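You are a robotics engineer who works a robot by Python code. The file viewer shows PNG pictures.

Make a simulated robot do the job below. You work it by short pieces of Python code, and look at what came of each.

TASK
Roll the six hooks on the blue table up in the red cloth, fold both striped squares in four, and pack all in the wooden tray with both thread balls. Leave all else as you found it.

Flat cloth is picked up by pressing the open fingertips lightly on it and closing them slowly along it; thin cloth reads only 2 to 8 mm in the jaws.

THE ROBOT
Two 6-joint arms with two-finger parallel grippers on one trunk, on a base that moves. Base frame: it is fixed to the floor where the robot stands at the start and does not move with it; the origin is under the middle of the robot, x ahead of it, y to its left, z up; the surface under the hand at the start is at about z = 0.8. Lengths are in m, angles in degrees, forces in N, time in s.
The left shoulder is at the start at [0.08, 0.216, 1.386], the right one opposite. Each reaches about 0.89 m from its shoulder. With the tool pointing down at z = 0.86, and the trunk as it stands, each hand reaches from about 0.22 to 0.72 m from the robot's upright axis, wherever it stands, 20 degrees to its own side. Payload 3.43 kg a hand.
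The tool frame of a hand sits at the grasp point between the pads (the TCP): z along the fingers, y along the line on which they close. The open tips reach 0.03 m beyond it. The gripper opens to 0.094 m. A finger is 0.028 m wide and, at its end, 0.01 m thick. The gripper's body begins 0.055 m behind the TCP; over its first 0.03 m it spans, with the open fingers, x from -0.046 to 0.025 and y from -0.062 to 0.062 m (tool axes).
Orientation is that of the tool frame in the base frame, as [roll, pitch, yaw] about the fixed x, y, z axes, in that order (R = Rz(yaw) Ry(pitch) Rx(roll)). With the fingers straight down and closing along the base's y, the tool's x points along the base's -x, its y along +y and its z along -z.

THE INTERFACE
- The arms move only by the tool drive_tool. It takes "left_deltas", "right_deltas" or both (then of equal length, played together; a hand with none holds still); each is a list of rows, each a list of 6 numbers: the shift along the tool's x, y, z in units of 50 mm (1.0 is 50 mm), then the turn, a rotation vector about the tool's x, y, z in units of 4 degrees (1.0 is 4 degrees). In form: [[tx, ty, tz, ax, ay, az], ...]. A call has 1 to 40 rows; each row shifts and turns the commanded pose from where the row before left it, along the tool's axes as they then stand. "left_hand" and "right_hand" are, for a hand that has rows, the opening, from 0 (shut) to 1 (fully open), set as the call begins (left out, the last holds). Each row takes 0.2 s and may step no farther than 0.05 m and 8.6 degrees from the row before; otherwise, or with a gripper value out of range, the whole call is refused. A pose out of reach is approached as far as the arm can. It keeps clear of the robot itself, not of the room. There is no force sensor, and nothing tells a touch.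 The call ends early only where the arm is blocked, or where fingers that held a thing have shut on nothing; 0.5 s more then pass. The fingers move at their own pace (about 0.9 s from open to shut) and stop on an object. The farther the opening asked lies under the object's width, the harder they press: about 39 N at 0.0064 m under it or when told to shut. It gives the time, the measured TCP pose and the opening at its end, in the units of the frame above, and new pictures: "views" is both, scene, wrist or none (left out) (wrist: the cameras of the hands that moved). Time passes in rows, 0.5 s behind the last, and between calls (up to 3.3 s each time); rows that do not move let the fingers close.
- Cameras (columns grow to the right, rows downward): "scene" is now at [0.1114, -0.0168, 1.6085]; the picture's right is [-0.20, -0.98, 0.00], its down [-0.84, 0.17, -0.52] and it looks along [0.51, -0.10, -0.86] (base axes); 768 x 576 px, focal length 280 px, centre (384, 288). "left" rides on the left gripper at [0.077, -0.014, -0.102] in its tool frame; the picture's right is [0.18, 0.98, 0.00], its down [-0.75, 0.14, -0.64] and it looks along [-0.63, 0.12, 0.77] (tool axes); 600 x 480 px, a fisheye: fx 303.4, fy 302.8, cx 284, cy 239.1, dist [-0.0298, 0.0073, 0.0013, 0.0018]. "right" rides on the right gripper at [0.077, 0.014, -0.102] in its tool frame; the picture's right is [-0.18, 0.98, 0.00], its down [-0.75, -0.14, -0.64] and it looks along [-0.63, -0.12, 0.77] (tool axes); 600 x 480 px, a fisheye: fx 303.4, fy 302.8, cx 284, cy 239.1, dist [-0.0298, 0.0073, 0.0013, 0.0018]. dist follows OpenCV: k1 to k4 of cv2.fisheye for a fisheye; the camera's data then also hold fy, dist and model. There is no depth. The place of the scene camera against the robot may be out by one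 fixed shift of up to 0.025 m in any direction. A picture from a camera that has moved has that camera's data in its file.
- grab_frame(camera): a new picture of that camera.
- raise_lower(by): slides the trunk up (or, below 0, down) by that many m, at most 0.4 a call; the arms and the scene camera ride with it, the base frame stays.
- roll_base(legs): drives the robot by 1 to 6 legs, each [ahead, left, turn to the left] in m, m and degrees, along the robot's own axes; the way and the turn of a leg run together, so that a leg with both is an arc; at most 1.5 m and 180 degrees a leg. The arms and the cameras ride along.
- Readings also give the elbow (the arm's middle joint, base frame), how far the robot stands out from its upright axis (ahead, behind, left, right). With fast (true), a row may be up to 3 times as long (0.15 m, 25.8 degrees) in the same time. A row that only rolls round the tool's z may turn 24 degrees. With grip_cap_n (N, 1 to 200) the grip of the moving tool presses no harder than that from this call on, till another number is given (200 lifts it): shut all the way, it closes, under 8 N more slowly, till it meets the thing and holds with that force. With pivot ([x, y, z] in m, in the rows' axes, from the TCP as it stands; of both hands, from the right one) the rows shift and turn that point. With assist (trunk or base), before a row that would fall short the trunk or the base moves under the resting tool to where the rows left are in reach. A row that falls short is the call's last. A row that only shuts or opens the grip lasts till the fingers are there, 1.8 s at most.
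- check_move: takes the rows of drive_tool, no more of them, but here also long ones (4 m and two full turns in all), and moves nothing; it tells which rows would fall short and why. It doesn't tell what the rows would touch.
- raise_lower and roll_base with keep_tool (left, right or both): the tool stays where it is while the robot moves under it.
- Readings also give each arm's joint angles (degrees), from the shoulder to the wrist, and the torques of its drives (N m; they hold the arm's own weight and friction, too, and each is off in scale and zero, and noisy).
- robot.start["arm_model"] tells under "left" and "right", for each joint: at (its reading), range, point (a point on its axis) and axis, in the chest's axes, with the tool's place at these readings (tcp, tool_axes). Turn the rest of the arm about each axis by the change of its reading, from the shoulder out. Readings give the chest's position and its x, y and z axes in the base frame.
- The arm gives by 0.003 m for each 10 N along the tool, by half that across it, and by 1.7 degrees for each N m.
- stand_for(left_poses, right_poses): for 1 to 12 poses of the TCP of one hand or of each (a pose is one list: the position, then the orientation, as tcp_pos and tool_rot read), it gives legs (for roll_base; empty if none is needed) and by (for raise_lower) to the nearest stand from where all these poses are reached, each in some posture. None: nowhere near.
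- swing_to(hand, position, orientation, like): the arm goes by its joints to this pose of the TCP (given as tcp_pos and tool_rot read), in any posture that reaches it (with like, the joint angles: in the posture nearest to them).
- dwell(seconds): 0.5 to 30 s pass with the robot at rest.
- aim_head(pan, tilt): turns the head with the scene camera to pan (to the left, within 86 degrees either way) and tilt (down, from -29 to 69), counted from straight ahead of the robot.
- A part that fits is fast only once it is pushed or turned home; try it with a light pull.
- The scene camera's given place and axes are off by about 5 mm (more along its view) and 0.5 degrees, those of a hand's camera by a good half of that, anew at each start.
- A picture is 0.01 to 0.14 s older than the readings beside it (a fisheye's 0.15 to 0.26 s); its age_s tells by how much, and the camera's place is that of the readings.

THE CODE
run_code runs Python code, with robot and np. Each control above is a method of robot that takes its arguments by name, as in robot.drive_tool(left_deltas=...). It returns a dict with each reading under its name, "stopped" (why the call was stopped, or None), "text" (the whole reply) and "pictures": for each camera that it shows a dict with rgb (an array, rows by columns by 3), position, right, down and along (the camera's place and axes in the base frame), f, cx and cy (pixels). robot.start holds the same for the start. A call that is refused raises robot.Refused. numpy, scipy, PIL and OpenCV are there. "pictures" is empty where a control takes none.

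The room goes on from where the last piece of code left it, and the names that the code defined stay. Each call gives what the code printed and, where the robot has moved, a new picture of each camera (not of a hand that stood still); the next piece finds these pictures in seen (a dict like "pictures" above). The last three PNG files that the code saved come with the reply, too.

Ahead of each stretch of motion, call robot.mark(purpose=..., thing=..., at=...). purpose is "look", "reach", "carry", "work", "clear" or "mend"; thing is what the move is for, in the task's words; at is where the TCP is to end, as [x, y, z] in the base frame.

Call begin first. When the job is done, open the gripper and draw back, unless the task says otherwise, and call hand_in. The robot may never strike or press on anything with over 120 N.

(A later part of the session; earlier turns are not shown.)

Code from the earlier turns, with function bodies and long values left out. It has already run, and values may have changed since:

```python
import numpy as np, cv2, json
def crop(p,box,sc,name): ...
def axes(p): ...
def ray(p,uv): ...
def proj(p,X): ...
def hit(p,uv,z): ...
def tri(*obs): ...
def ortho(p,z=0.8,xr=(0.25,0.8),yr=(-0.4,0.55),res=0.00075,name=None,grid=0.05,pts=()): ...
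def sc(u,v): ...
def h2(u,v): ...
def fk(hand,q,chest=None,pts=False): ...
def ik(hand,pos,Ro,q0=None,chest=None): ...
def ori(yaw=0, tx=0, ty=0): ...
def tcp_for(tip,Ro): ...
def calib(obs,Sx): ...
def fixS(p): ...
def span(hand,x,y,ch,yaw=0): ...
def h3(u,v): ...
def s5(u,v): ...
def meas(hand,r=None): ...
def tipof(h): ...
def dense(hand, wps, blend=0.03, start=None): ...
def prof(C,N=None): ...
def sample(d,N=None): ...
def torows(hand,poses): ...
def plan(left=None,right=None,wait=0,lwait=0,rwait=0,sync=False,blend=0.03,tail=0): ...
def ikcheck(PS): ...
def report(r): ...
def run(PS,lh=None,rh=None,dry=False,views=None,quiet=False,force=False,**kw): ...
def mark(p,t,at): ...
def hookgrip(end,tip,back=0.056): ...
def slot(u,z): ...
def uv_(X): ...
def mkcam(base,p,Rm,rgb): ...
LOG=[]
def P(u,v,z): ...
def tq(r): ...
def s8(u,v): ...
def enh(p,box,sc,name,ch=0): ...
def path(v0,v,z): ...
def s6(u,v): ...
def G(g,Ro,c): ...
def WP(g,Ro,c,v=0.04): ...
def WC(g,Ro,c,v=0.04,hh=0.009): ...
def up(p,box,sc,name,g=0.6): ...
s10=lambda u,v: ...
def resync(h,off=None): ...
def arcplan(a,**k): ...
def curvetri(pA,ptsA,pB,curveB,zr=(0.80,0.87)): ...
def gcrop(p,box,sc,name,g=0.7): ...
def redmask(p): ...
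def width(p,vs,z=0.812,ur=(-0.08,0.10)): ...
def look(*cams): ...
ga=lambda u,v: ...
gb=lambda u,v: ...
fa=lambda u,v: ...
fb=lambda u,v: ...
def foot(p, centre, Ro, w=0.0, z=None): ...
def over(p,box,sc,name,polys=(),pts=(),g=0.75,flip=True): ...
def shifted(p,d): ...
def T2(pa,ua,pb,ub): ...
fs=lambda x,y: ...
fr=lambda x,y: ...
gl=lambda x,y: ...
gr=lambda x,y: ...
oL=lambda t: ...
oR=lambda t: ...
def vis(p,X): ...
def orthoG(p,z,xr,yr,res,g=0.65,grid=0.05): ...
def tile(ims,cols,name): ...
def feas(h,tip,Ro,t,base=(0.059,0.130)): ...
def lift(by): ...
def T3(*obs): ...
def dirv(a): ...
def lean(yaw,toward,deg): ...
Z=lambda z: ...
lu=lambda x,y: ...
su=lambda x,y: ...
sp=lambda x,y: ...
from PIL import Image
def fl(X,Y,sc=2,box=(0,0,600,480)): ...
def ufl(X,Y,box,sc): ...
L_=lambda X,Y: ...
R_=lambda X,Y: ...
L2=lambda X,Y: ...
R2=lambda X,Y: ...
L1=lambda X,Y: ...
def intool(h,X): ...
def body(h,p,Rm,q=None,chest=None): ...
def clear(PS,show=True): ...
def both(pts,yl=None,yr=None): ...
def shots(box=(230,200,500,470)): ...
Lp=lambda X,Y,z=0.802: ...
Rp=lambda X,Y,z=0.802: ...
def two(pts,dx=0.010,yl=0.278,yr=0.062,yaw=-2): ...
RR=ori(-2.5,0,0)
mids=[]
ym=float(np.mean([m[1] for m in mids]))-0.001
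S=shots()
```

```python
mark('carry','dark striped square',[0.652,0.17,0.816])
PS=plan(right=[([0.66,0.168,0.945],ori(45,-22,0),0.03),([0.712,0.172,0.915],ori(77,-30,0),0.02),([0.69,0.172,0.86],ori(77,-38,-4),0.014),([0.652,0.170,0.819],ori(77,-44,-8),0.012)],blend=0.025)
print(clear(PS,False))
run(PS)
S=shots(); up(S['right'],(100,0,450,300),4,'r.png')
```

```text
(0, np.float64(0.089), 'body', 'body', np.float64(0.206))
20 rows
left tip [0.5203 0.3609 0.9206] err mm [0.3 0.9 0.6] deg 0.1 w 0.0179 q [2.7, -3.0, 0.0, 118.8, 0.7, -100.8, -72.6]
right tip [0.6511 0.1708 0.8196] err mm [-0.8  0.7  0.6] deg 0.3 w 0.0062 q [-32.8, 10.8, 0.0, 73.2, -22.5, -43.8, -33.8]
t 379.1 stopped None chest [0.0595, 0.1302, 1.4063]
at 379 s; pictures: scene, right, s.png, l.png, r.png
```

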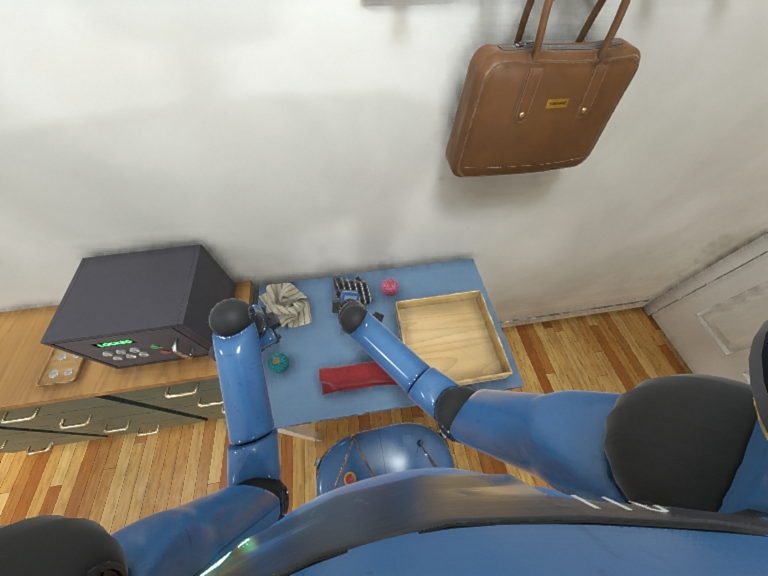

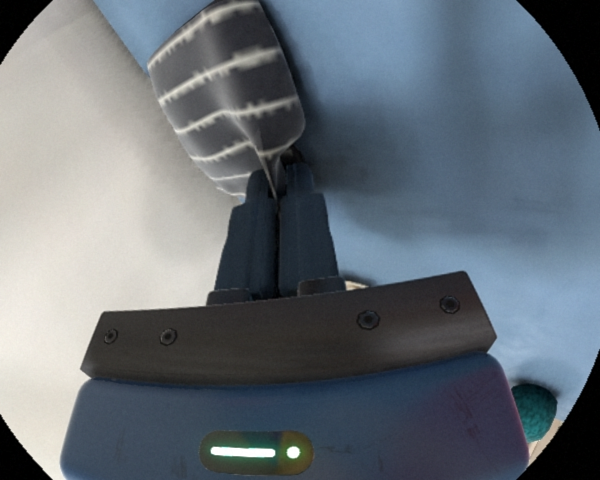

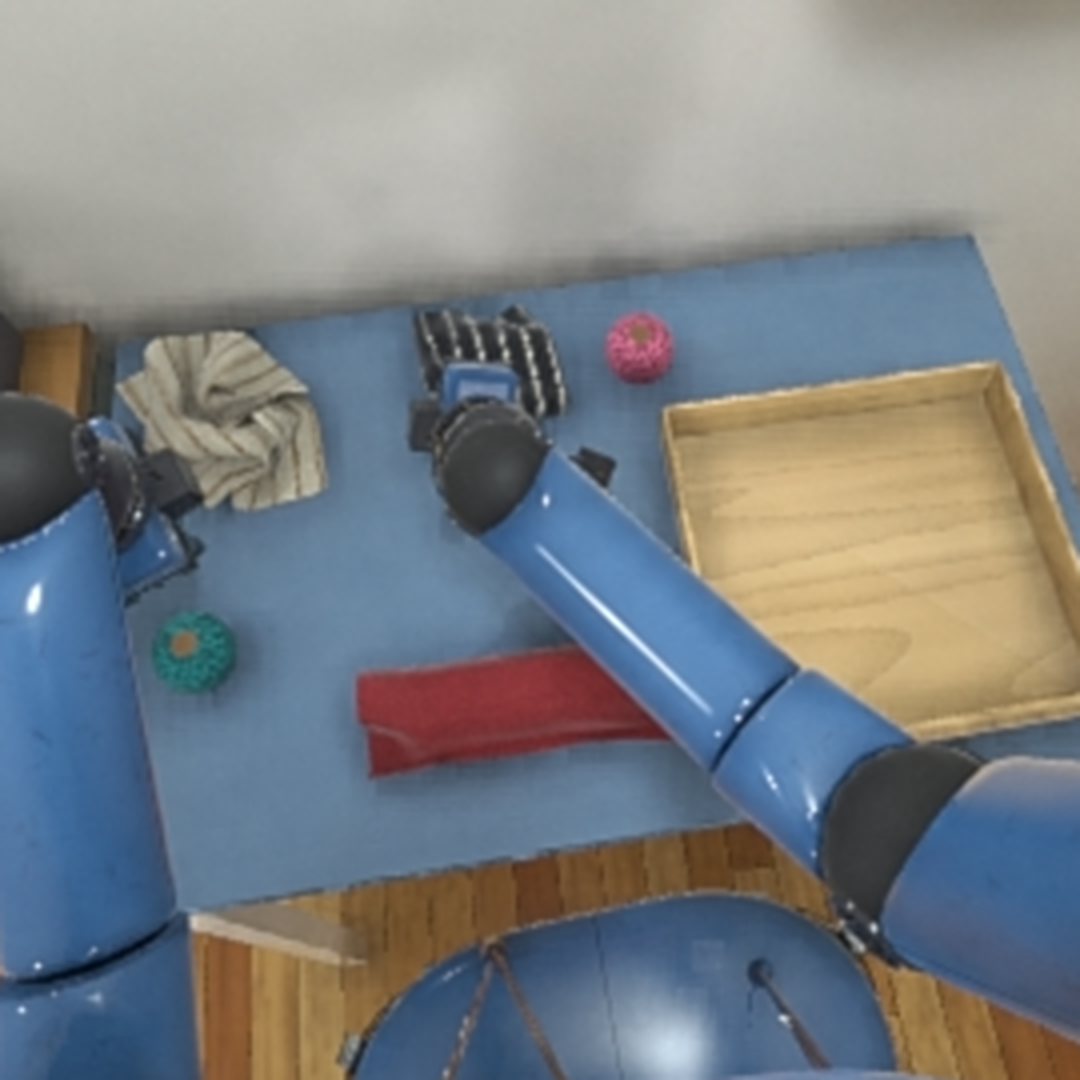

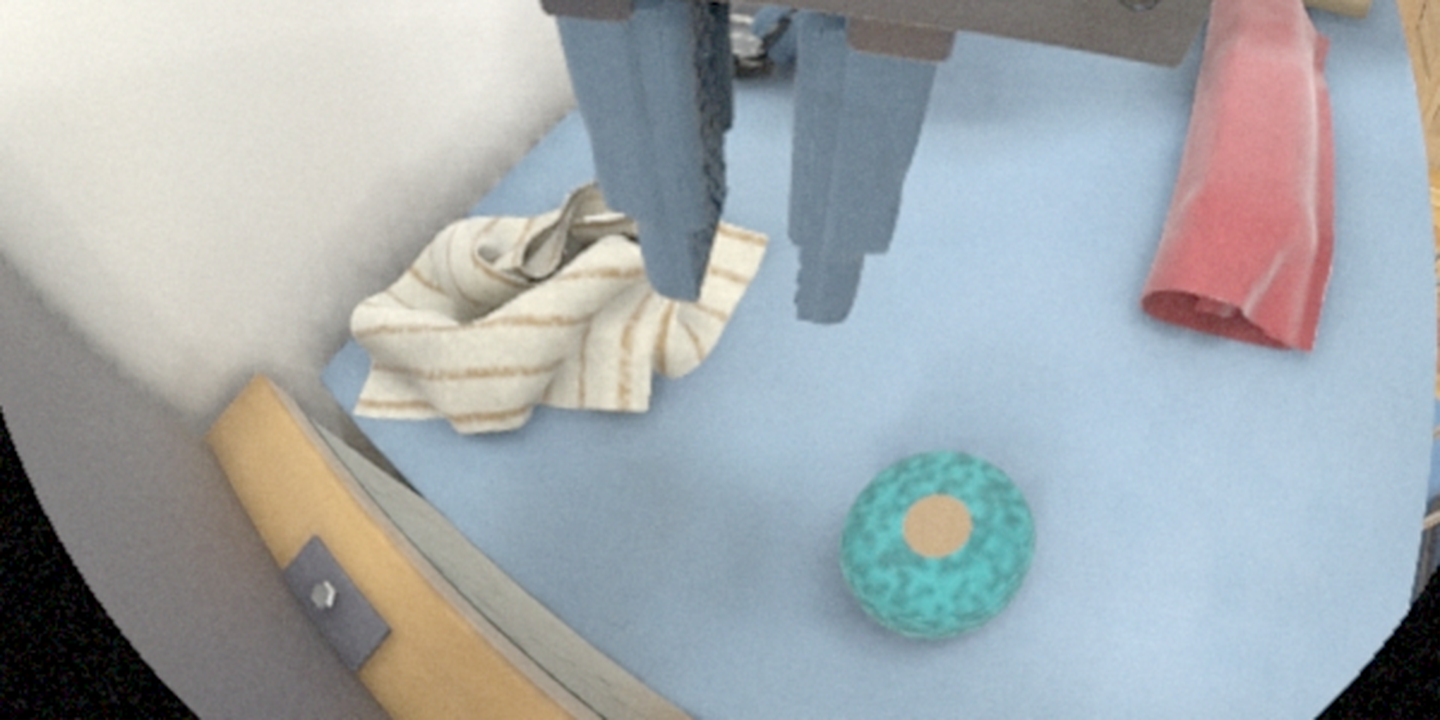

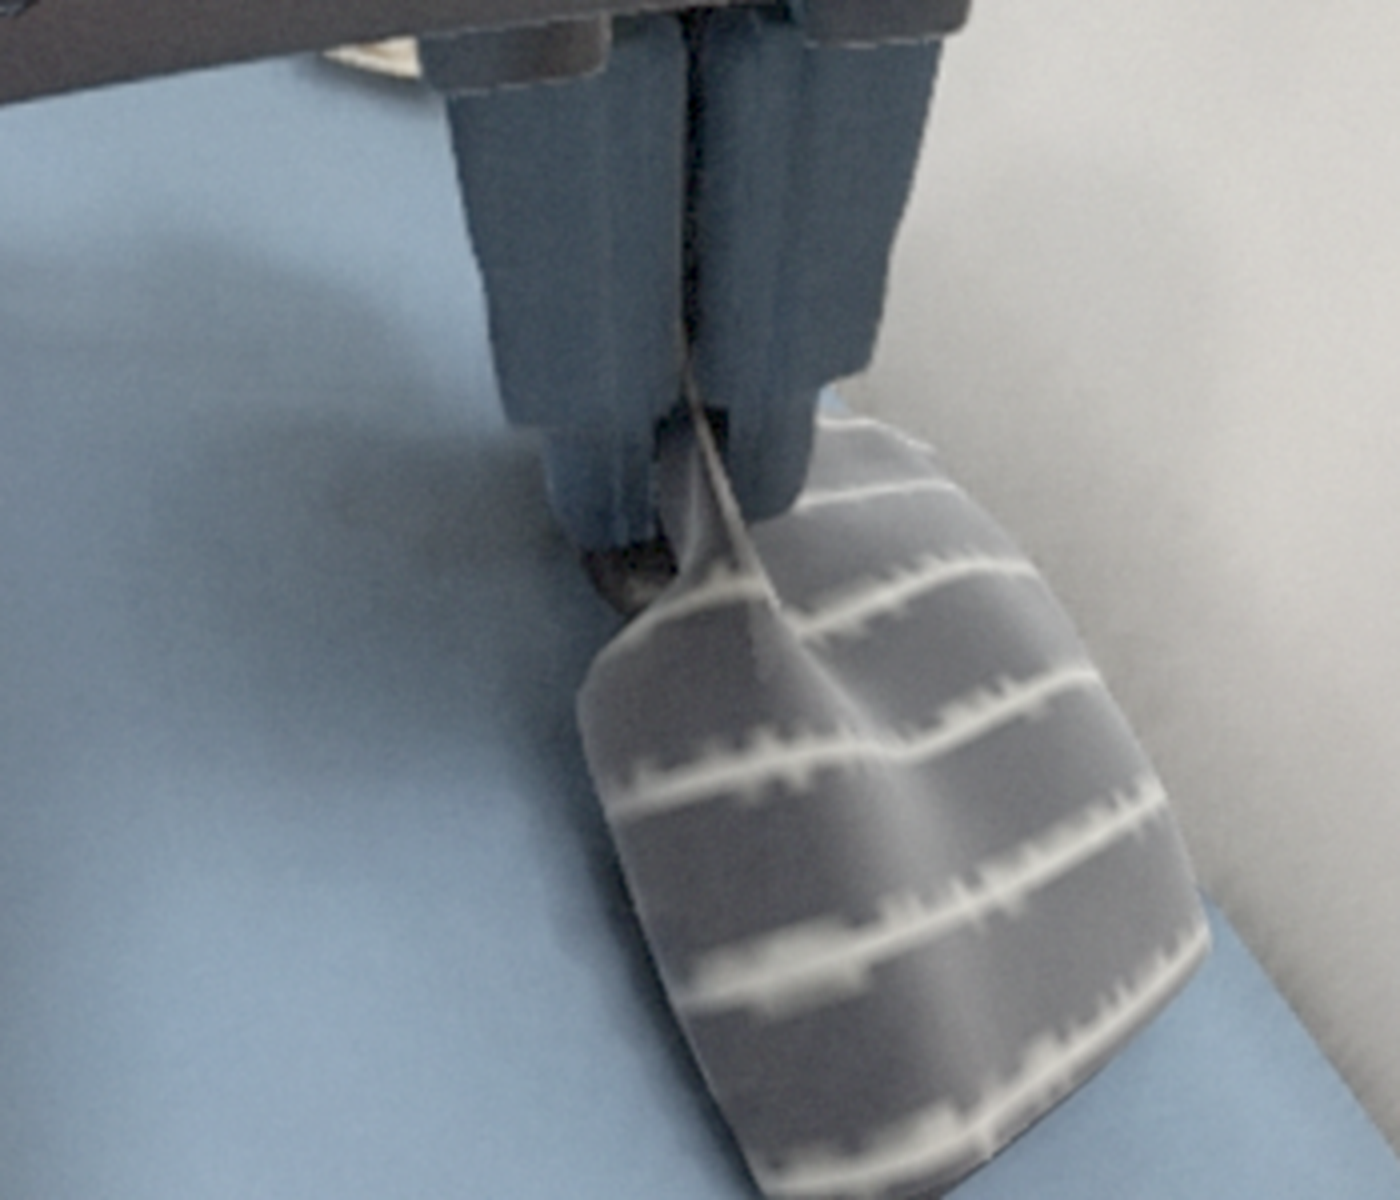

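```python
# average several frames for a cleaner picture
def avg(cam,n=6):
    ps=[robot.grab_frame(camera=cam)['pictures'][cam] for _ in range(n)]
    p=dict(ps[-1]);p['rgb']=np.mean([q['rgb'].astype(float) for q in ps],0).astype(np.uint8);return p
Sa=fixS(avg('scene',4))
ortho(Sa,z=0.812,xr=(0.58,0.80),yr=(0.0,0.26),res=0.00025,name='s.png',grid=0.025)
up(S['right'],(120,0,360,230),5,'r.png')
up(S['left'],(255,240,335,305),12,'l.png')
```

```text
at 383 s; pictures: s.png, r.png, l.png
```

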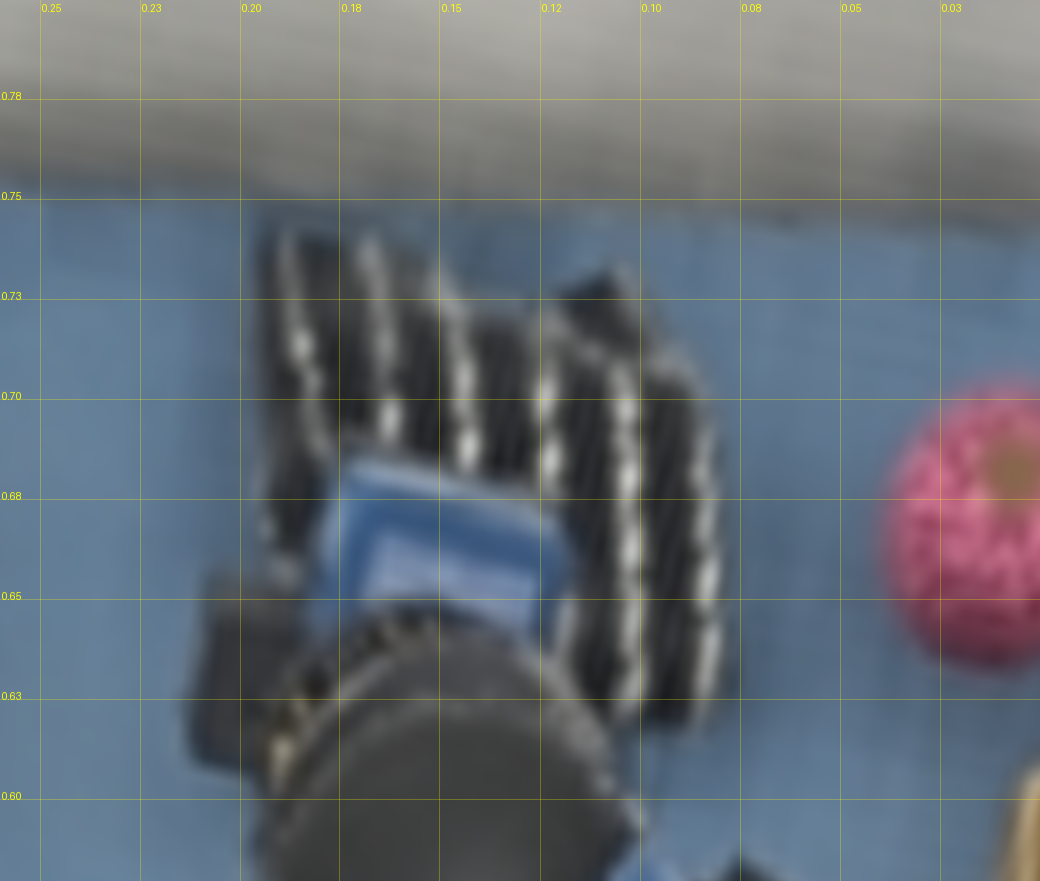

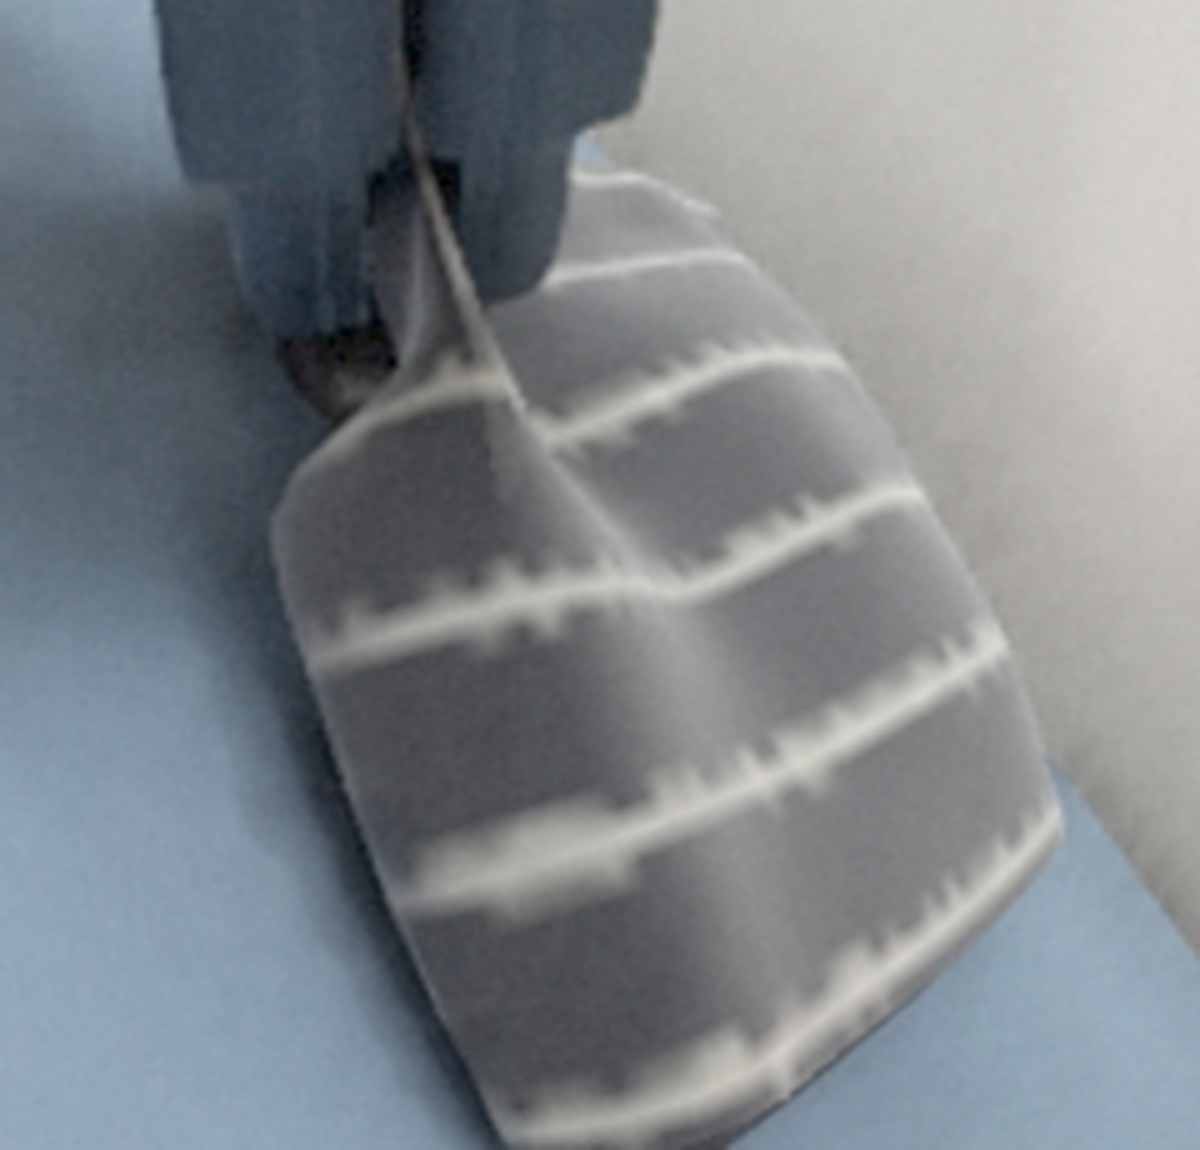

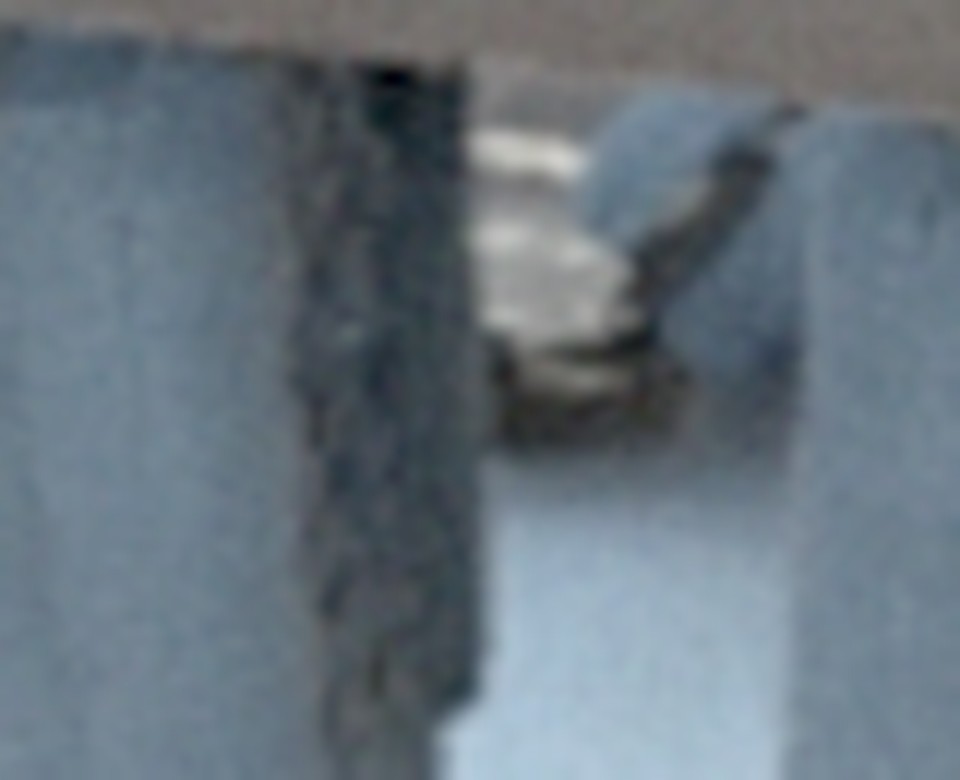

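```python
Rf=ori(77,-44,-8)
run(plan(right=[([0.637,0.170,0.819],Rf,0.008)]),quiet=True)
mark('clear','dark striped square',[0.60,0.165,0.90])
run(plan(right=[([0.634,0.170,0.8205],Rf,0.002),([0.603,0.166,0.826],ori(77,-42,-8),0.008),([0.585,0.163,0.85],ori(77,-35,-6),0.02),([0.61,0.16,0.90],ori(80,-15,0),0.03)],wait=1,blend=0.012),rh=0.026)
S=shots(); up(S['right'],(60,0,410,300),4,'r.png')
ortho(fixS(S['scene']),z=0.812,xr=(0.56,0.78),yr=(0.0,0.26),res=0.00025,name='s.png',grid=0.025)
```

```text
13 rows
left tip [0.5202 0.3608 0.9207] err mm [0.2 0.8 0.7] deg 0.1 w 0.0179 q [2.7, -3.0, 0.0, 118.8, 0.7, -100.8, -72.6]
right tip [0.6084 0.1605 0.8999] err mm [-1.6  0.4 -0.1] deg 0.2 w 0.0263 q [-31.0, 20.2, 0.0, 85.0, -7.6, -92.2, -50.3]
t 391.2 stopped None chest [0.0593, 0.1301, 1.4062]
at 391 s; pictures: scene, right, l.png, r.png, s.png
```

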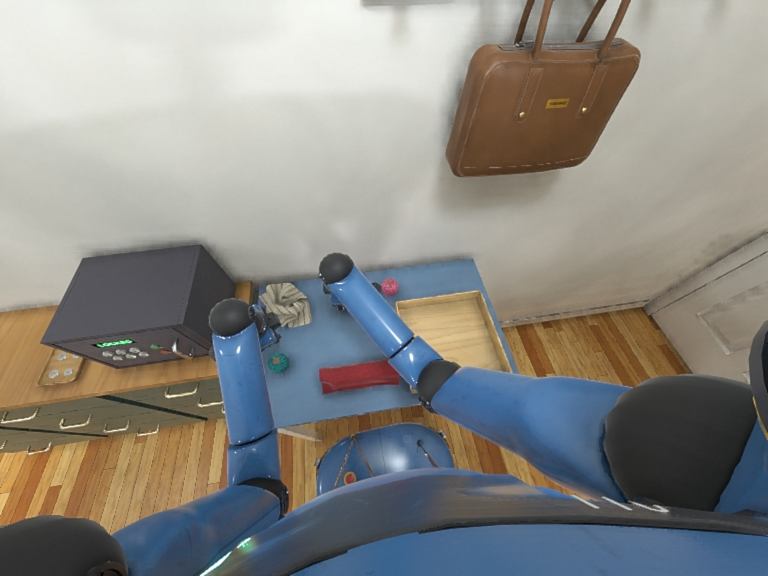

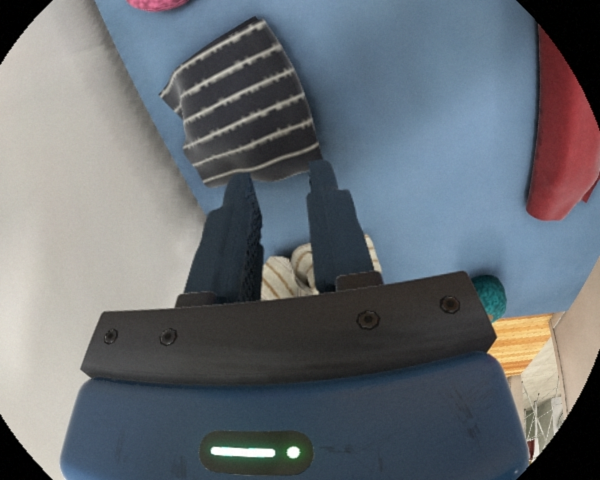

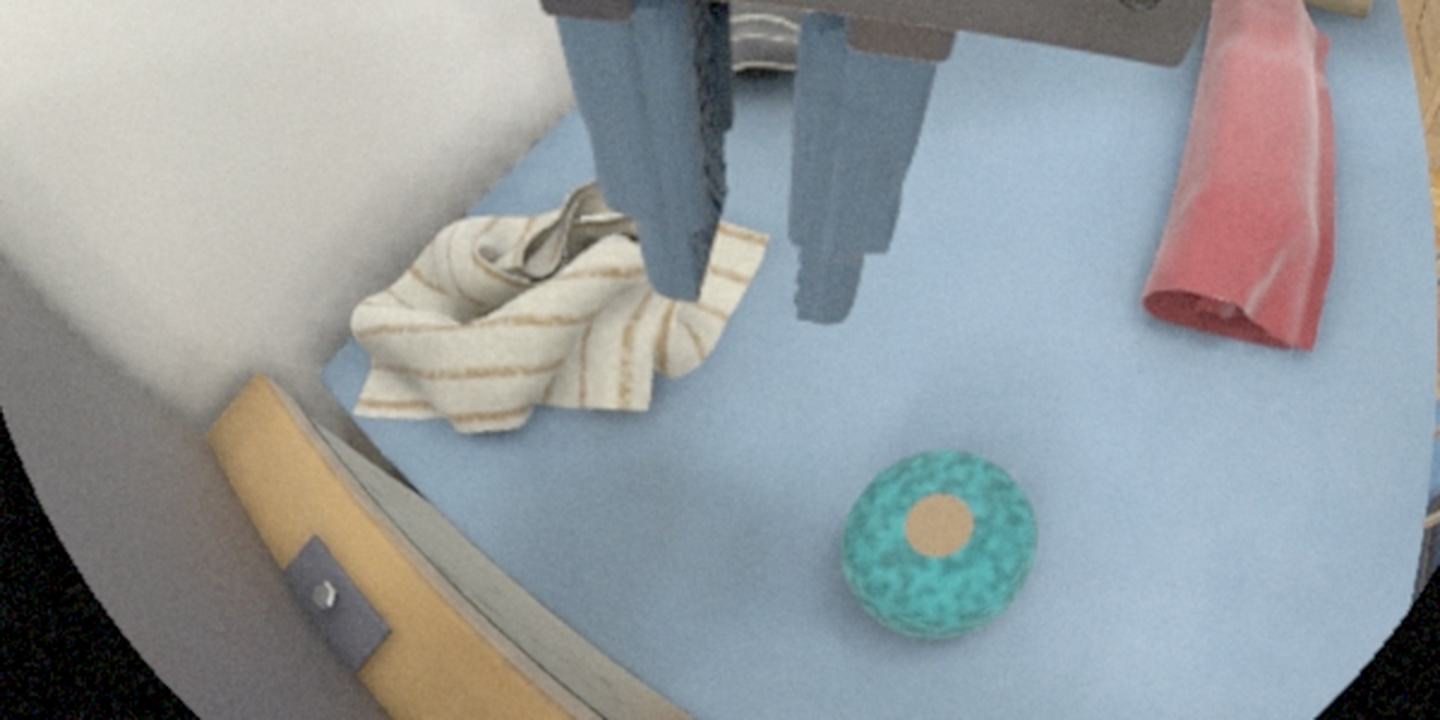

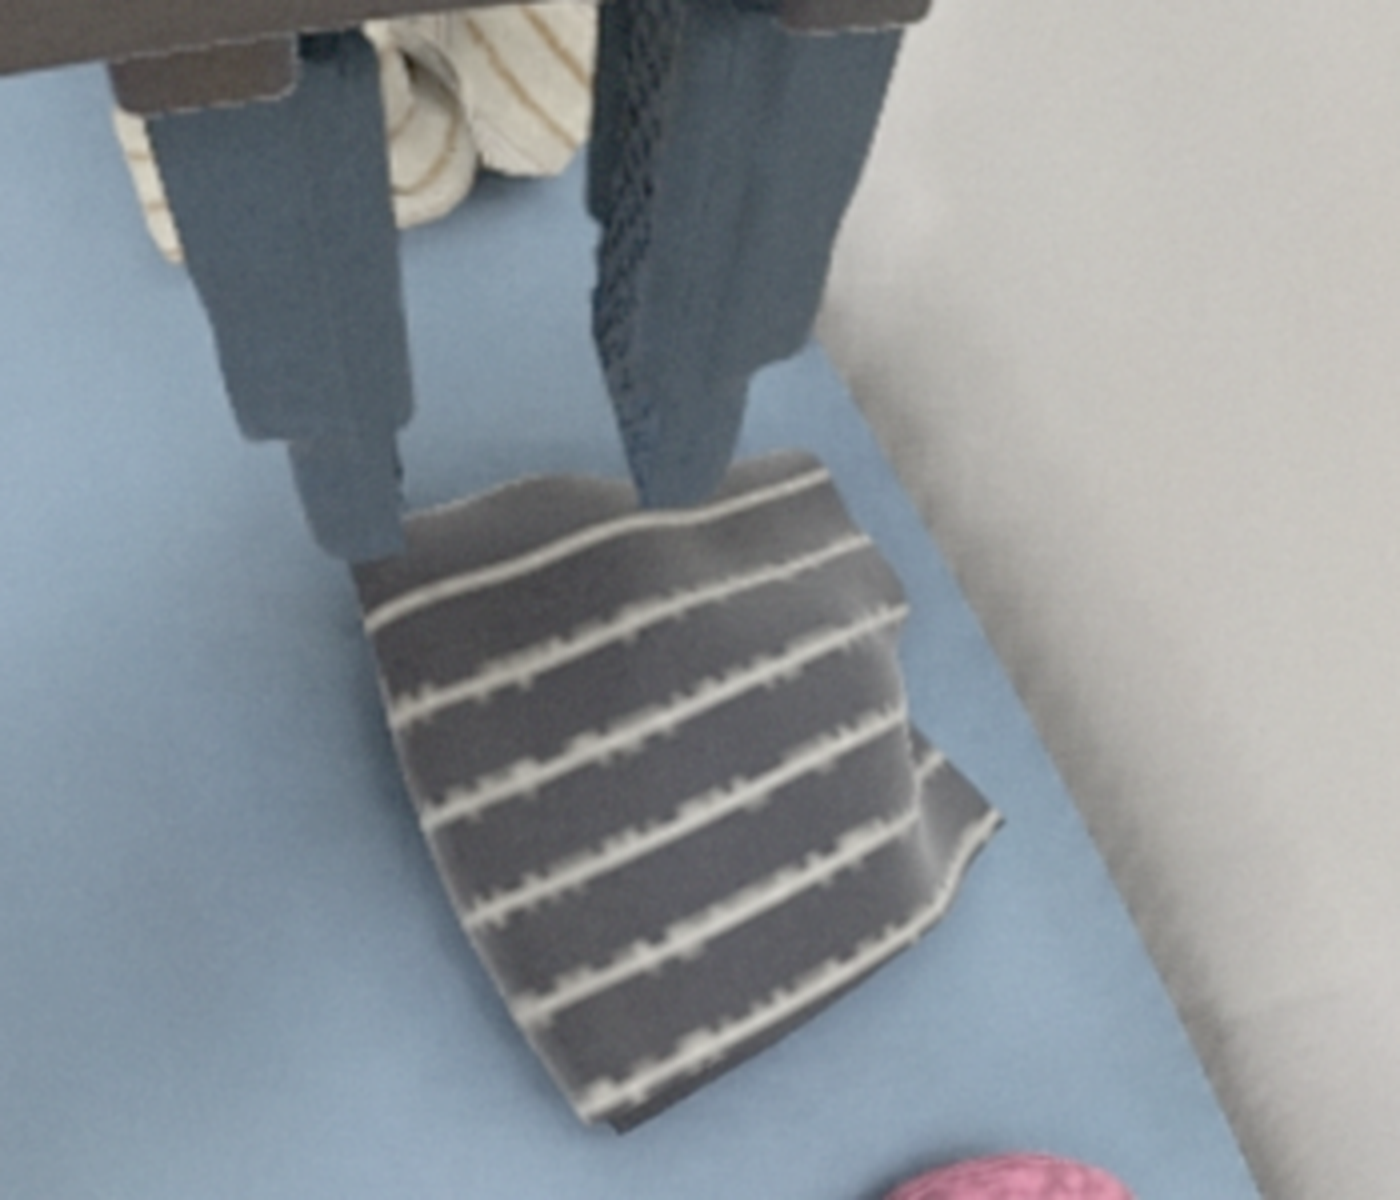

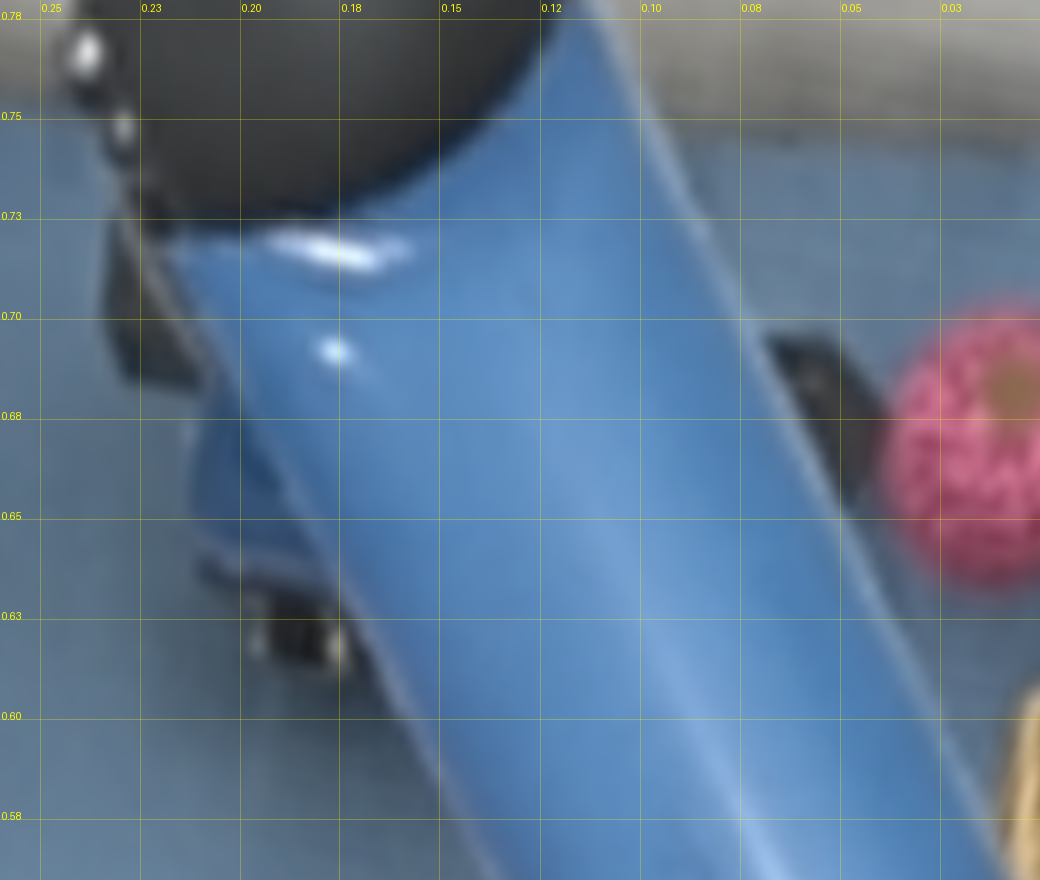

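```python
ortho(S['right'],z=0.812,xr=(0.58,0.77),yr=(0.04,0.24),res=0.0002,name='r.png',grid=0.025)
up(S['right'],(145,5,335,200),6,'s.png',g=0.45)
# earlier views of the beige heap
for k in range(len(LOG)-12,len(LOG)):
    print(k-len(LOG),[(c,np.round(LOG[k][c]['position'],3)) for c in LOG[k] if c!='scene'])
```

```text
-12 [('left', array([0.447, 0.344, 1.193])), ('right', array([ 0.446, -0.012,  1.192]))]
-11 [('left', array([0.558, 0.349, 1.042])), ('right', array([ 0.558, -0.016,  1.041]))]
-10 [('left', array([0.422, 0.356, 0.93 ])), ('right', array([ 0.406, -0.014,  0.926]))]
-9 [('left', array([0.432, 0.357, 0.927])), ('right', array([ 0.418, -0.015,  0.924]))]
-8 [('left', array([0.413, 0.372, 1.039])), ('right', array([0.416, 0.06 , 1.03 ]))]
-7 [('left', array([0.448, 0.429, 1.038])), ('right', array([0.475, 0.188, 0.958]))]
-6 [('left', array([0.447, 0.429, 1.038])), ('right', array([0.477, 0.189, 0.934]))]
-5 [('left', array([0.448, 0.429, 1.038])), ('right', array([0.498, 0.188, 0.956]))]
-4 [('left', array([0.447, 0.429, 1.038])), ('right', array([0.502, 0.183, 0.934]))]
-3 [('left', array([0.448, 0.429, 1.038])), ('right', array([0.469, 0.183, 1.044]))]
-2 [('left', array([0.448, 0.429, 1.038])), ('right', array([0.541, 0.084, 0.883]))]
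-1 [('left', array([0.448, 0.429, 1.038])), ('right', array([0.547, 0.086, 1.021]))]
at 391 s; pictures: r.png, s.png
```

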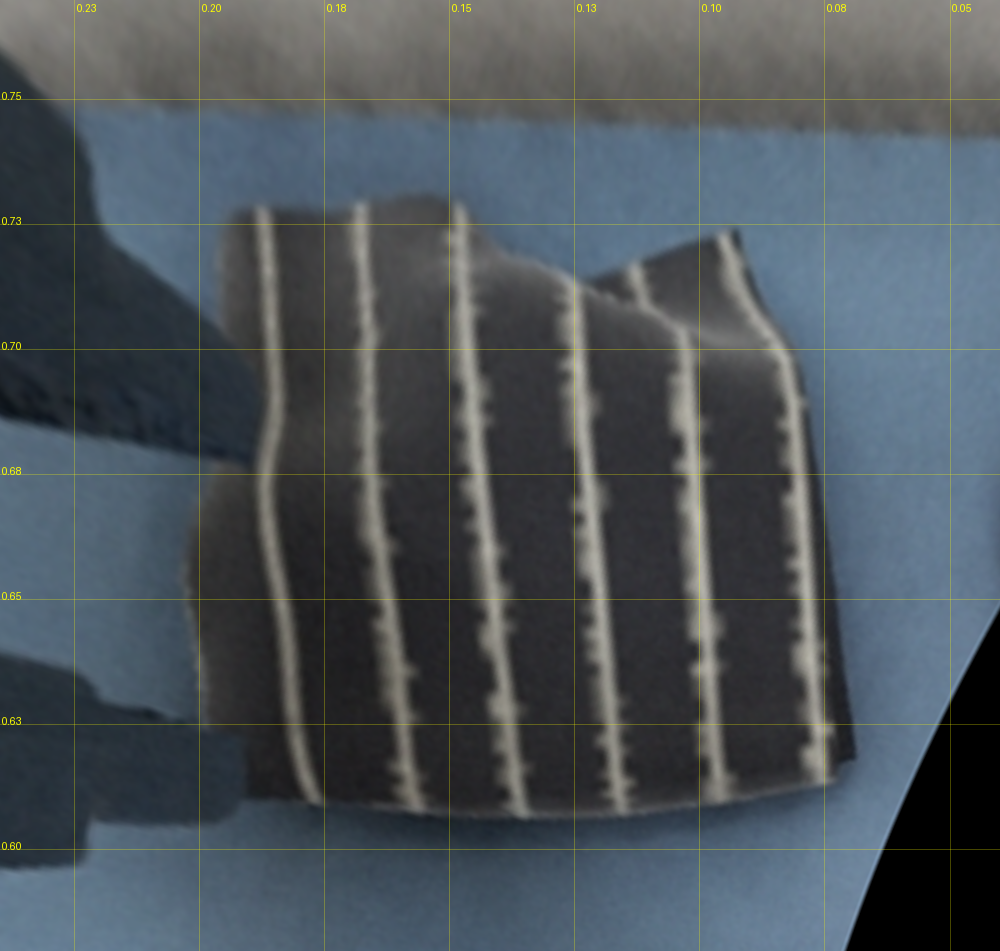

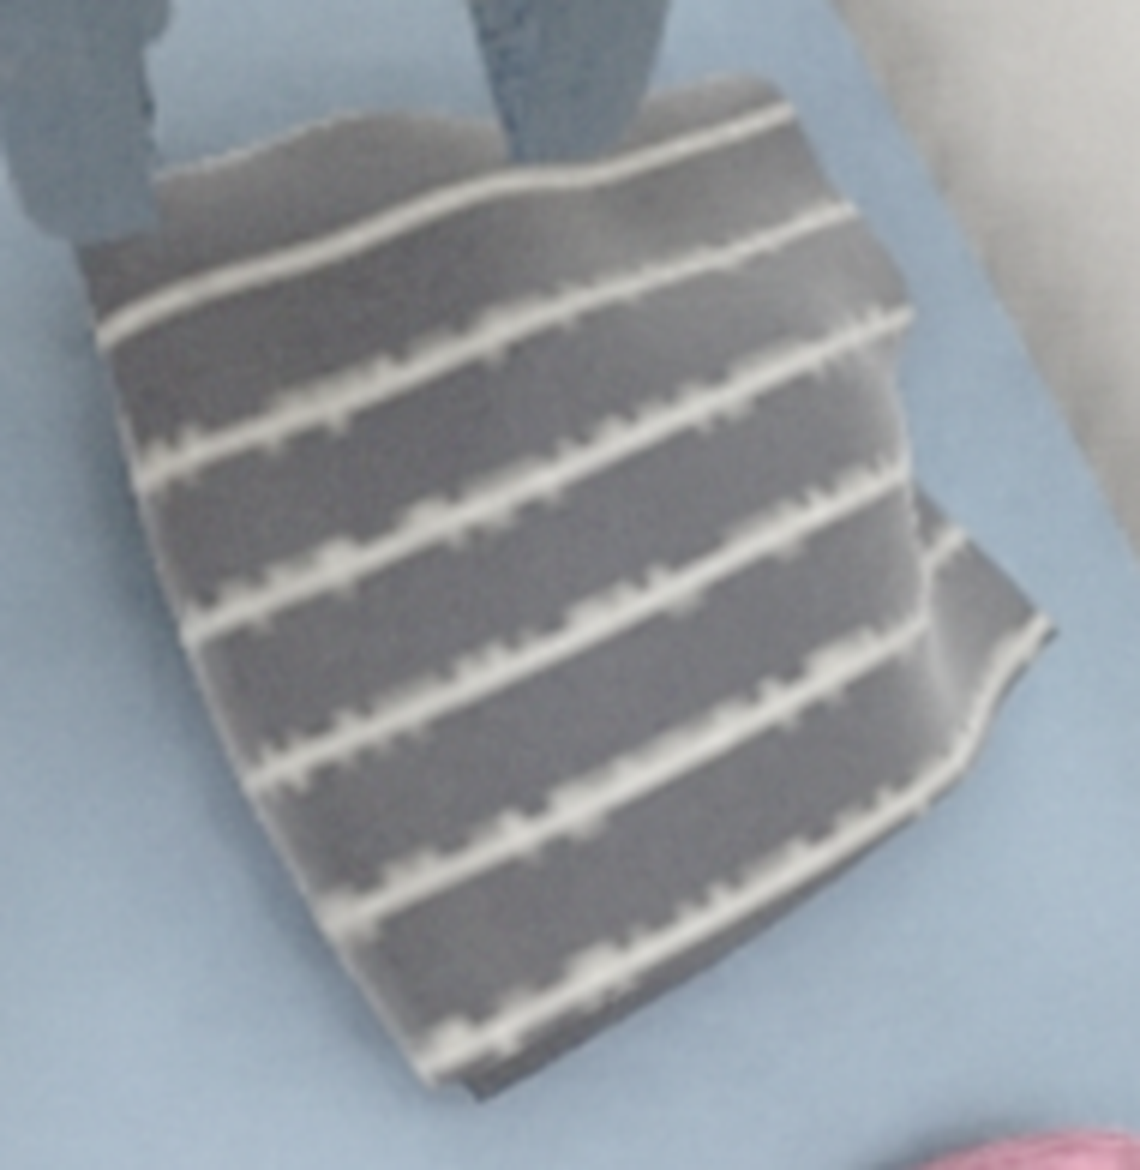

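```python
b24=(0,0,600,300)
obsE=[(LOG[-3]['right'],ufl(438,340,b24,2.4)),(LOG[-8]['left'],ufl(770,48,(340,70,520,200),7)),(LOG[-11]['left'],ufl(596,425,b24,2.4)),(LOG[-10]['left'],ufl(396,360,b24,2.4))]
print(T3(*obsE))
E=T3(*obsE)[0]
ims=[]
for p in [LOG[-3]['right'],LOG[-11]['left'],LOG[-10]['left'],LOG[-1]['right'],LOG[-8]['left'],LOG[-5]['right']]:
    u=proj(p,np.array([E+[0,0.02,0]]))[0]; print(u)
    b=(int(u[0]-50),int(u[1]-50),int(u[0]+50),int(u[1]+50))
    a=(np.pad(p['rgb'],((100,100),(100,100),(0,0)))[b[1]+100:b[3]+100,b[0]+100:b[2]+100]/255.)**1.1*255
    ims.append(Image.fromarray(a.astype(np.uint8)[::-1,::-1]).resize((600,600),Image.LANCZOS)); print(b)
tile(ims,3,'t.png')
```

```text
(array([0.6726, 0.2879, 0.8257]), array([0.8, 1.3, 0.6, 1.6]))
[433.5153 155.3351]
(383, 105, 483, 205)
[358.0361  99.4549]
(308, 49, 408, 149)
[443.2671 130.7234]
(393, 80, 493, 180)
[294.8543 272.5569]
(244, 222, 344, 322)
[419.4433 177.939 ]
(369, 127, 469, 227)
[487.4786 274.1108]
(437, 224, 537, 324)
at 391 s; pictures: t.png
```

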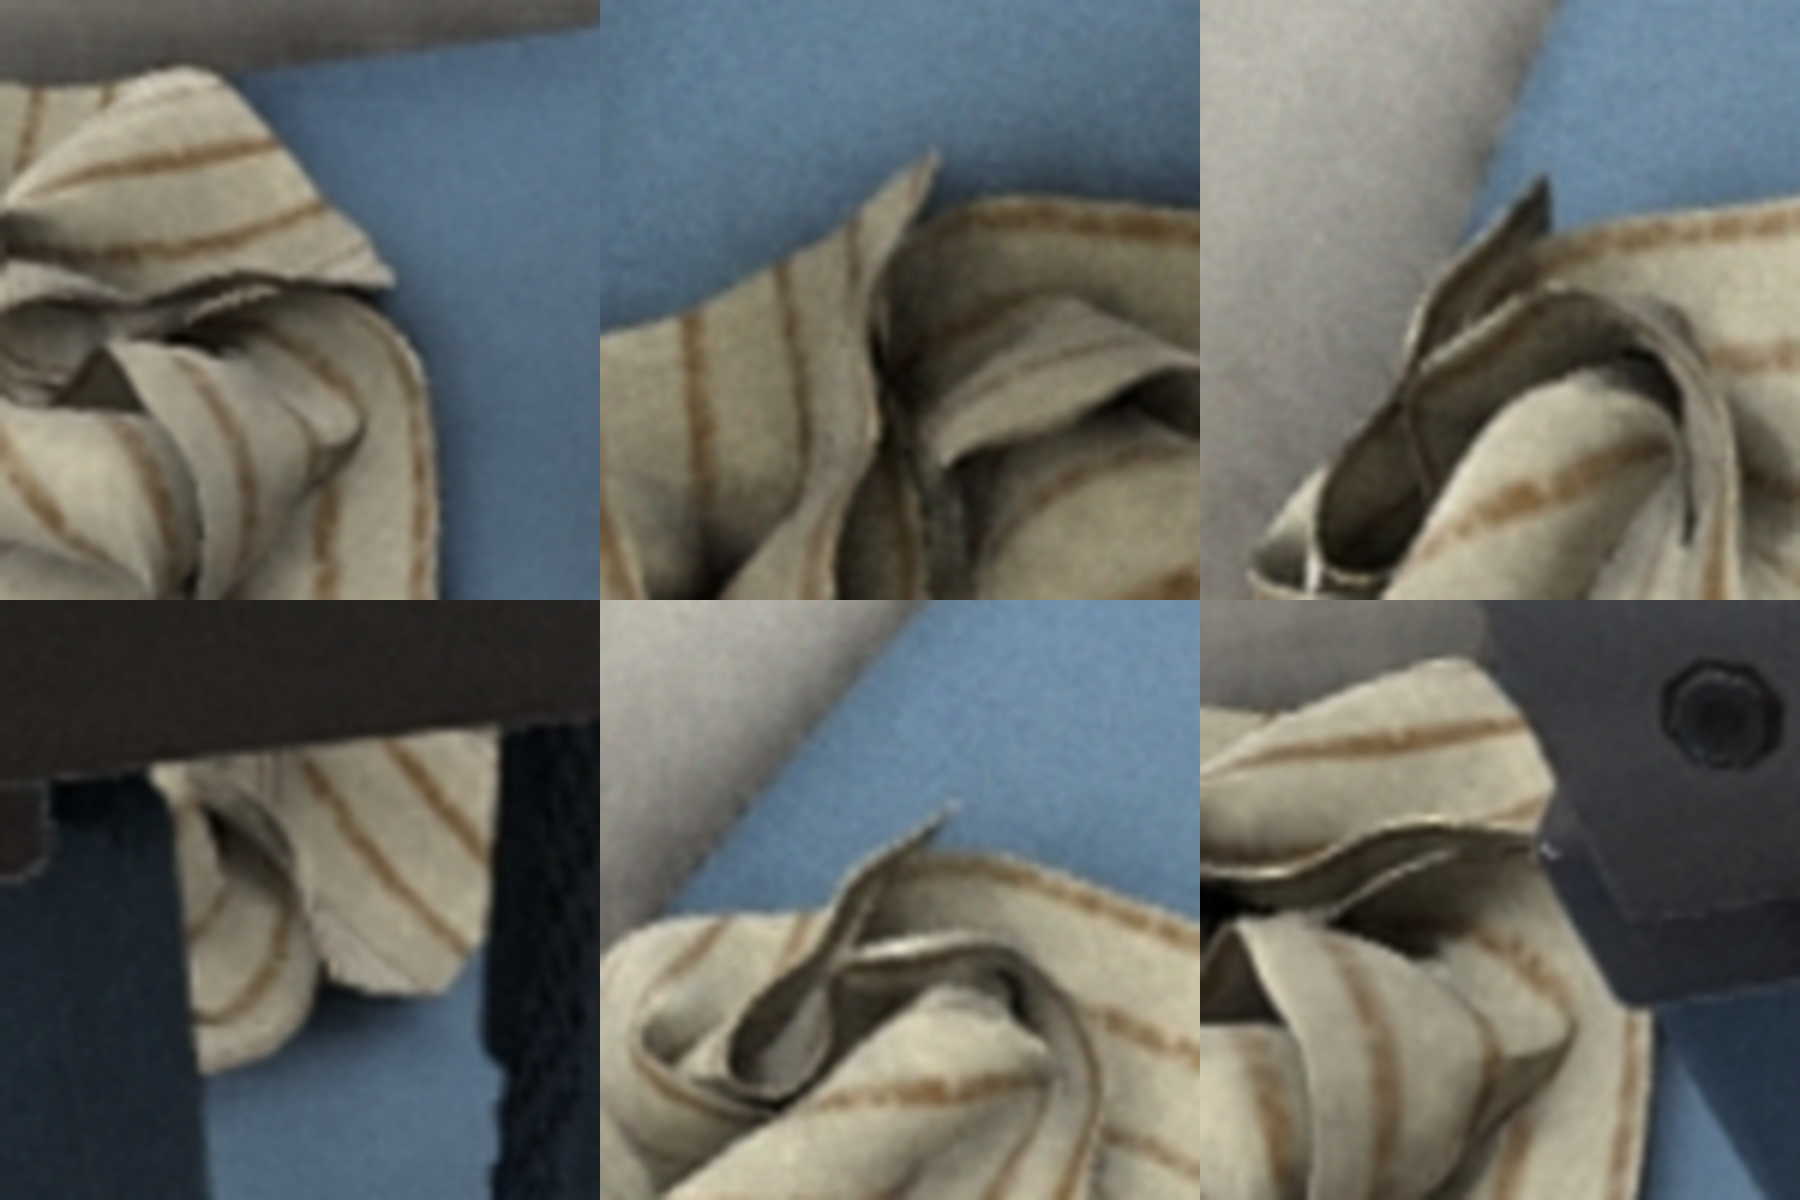

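```python
pR,bR=LOG[-3]['right'],(383,105,483,205)
pL,bL=LOG[-11]['left'],(308,49,408,149)
pL2,bL2=LOG[-10]['left'],(393,80,493,180)
U=lambda pts,b:[ufl(*p,b,6) for p in pts]
hemR=U([(393,285),(330,283),(245,272),(190,292),(130,305),(70,285)],bR)
hemL=U([(337,152),(330,200),(290,250),(270,310),(278,380),(280,430),(255,490),(237,560)],bL)
hemL2=U([(345,175),(300,225),(250,275),(222,320),(210,375),(180,420),(130,470)],bL2)
print('striped hem');[print(X,round(d,1)) for X,d in curvetri(pR,hemR,pL2,hemL2,zr=(0.80,0.87))]
print('via L');[print(X,round(d,1)) for X,d in curvetri(pL,hemL[:6],pL2,hemL2,zr=(0.80,0.87))]
print('other edge, stripe ends')
for a,b in [((325,205),(255,222)),((275,138),(180,265)),((215,75),(90,308))]:
    print(T3((pR,ufl(*a,bR,6)),(pL,ufl(*b,bL,6))))
for a,b in [((365,243),(255,222)),((325,205),(180,265)),((275,138),(90,308))]:
    print('alt',T3((pR,ufl(*a,bR,6)),(pL,ufl(*b,bL,6))))
undR=U([(438,500),(432,420),(415,350),(380,310),(320,290),(260,290)],bR)
undL=U([(600,210),(500,200),(420,197),(360,205),(315,230),(290,270),(285,330)],bL)
print('under');[print(X,round(d,1)) for X,d in curvetri(pR,undR,pL,undL,zr=(0.795,0.86))]
```

```text
striped hem
[0.672  0.2888 0.8255] 0.1
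[0.6707 0.2989 0.8295] 0.1
[0.6705 0.313  0.835 ] 0.1
[0.6656 0.322  0.837 ] 0.1
[0.6619 0.3321 0.8395] 0.2
[0.6648 0.3433 0.843 ] 0.2
via L
[0.6735 0.2864 0.8245] 1.2
[0.6706 0.2944 0.828 ] 0.1
[0.6726 0.3031 0.831 ] 0.1
[0.671  0.3125 0.8345] 0.2
[0.6658 0.3217 0.837 ] 0.1
[0.6632 0.3281 0.838 ] 0.1
other edge, stripe ends
(array([0.6796, 0.2996, 0.8353]), array([3.1, 3.1]))
(array([0.6862, 0.308 , 0.8432]), array([5.6, 5.6]))
(array([0.6924, 0.3175, 0.8525]), array([6.9, 6.9]))
alt (array([0.6854, 0.2975, 0.8214]), array([1.1, 1.1]))
alt (array([0.6946, 0.3064, 0.8227]), array([1.5, 1.5]))
alt (array([0.7042, 0.3161, 0.8295]), array([3.5, 3.5]))
under
[0.639 0.285 0.808] 2.2
[0.6531 0.2855 0.8115] 0.1
[0.6669 0.2887 0.814 ] 0.1
[0.6722 0.2937 0.8195] 0.0
[0.6764 0.3048 0.822 ] 0.0
[0.6499 0.299  0.852 ] 0.0
at 391 s; pictures: none, as the robot has not moved
```

```python
def frame(z,xdir):
    z=np.array(z,float);z/=np.linalg.norm(z);x=np.array(xdir,float);x-=z*(x@z);x/=np.linalg.norm(x);return np.stack([x,np.cross(z,x),z],1)
def hd(h,el): return np.array([np.cos(np.radians(el))*np.cos(np.radians(h)),np.cos(np.radians(el))*np.sin(np.radians(h)),-np.sin(np.radians(el))])
RE=frame(hd(18,43),[0.07,-0.95,-0.30]); print(RE)
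nE=RE[:,1]*np.sign(RE[2,1])
H0=np.array([0.671,0.3005,0.830])
pre=H0+nE*0.005-RE[:,2]*0.03; fin=H0+nE*0.005+RE[:,2]*0.016
print(pre,fin,feas('right',pre,RE,0.02),feas('right',fin,RE,0.02))
def low(tip,Ro):
    pts=[tip+Ro@np.array([x,y,z]) for x in(-0.048,0.025) for y in(-.062,.062) for z in(-0.085,-0.15)]+[tip+Ro@np.array([x,y,-0.135]) for x in (0.065,0.105) for y in(-.03,.03)]
    return sorted(pts,key=lambda p:p[2])[:3]
print(low(fin,RE))
LW=lean(-25,160,45)
PS=plan(right=[([0.625,0.235,0.895],frame(hd(18,56),[0.1,-0.95,-0.15]),0.025),(pre,RE,0.015)],left=[([0.47,0.42,0.975],LW,0.03)],rwait=2)
print(ikcheck(PS));print(clear(PS)); run(PS,dry=True)
```

```text
[[ 0.0432 -0.7172  0.6956]
 [-0.9607  0.1613  0.226 ]
 [-0.2742 -0.678  -0.682 ]]
[0.6537 0.2929 0.8538] [0.6857 0.3033 0.8225] (array([-42.8017,  21.3992,   0.    ,  62.9249, -26.5658, -43.2787,
       -30.4774]), np.float64(4.3700903657986726e-13)) (array([-41.2154,  31.0594,   0.    ,  41.1641, -32.9544, -31.9805,
       -22.8607]), np.float64(4.411347761618435e-13))
[array([0.5832, 0.2701, 0.8316]), array([0.5801, 0.3402, 0.8516]), array([0.5748, 0.1768, 0.8654])]
True
(0, np.float64(0.113), 'body', 'body', np.float64(0.226))
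(2, np.float64(0.133), 'body', 'body', np.float64(0.241))
(4, np.float64(0.135), 'body', 'body', np.float64(0.235))
(6, np.float64(0.14), 'finger', 'body', np.float64(0.246))
(8, np.float64(0.128), 'finger', 'body', np.float64(0.251))
(10, np.float64(0.114), 'finger', 'body', np.float64(0.253))
(11, np.float64(0.112), 'finger', 'body', np.float64(0.254))
12 rows left hand would fall short: row 7, 8 (row 7: the arm would meet the robot's body; short by 0.009 m and 5.0 degrees; the last pose is in reach with the trunk moved by -0.1 m; with assist the robot looks for a place from which the rows are in reach)
at 391 s; pictures: scene
```

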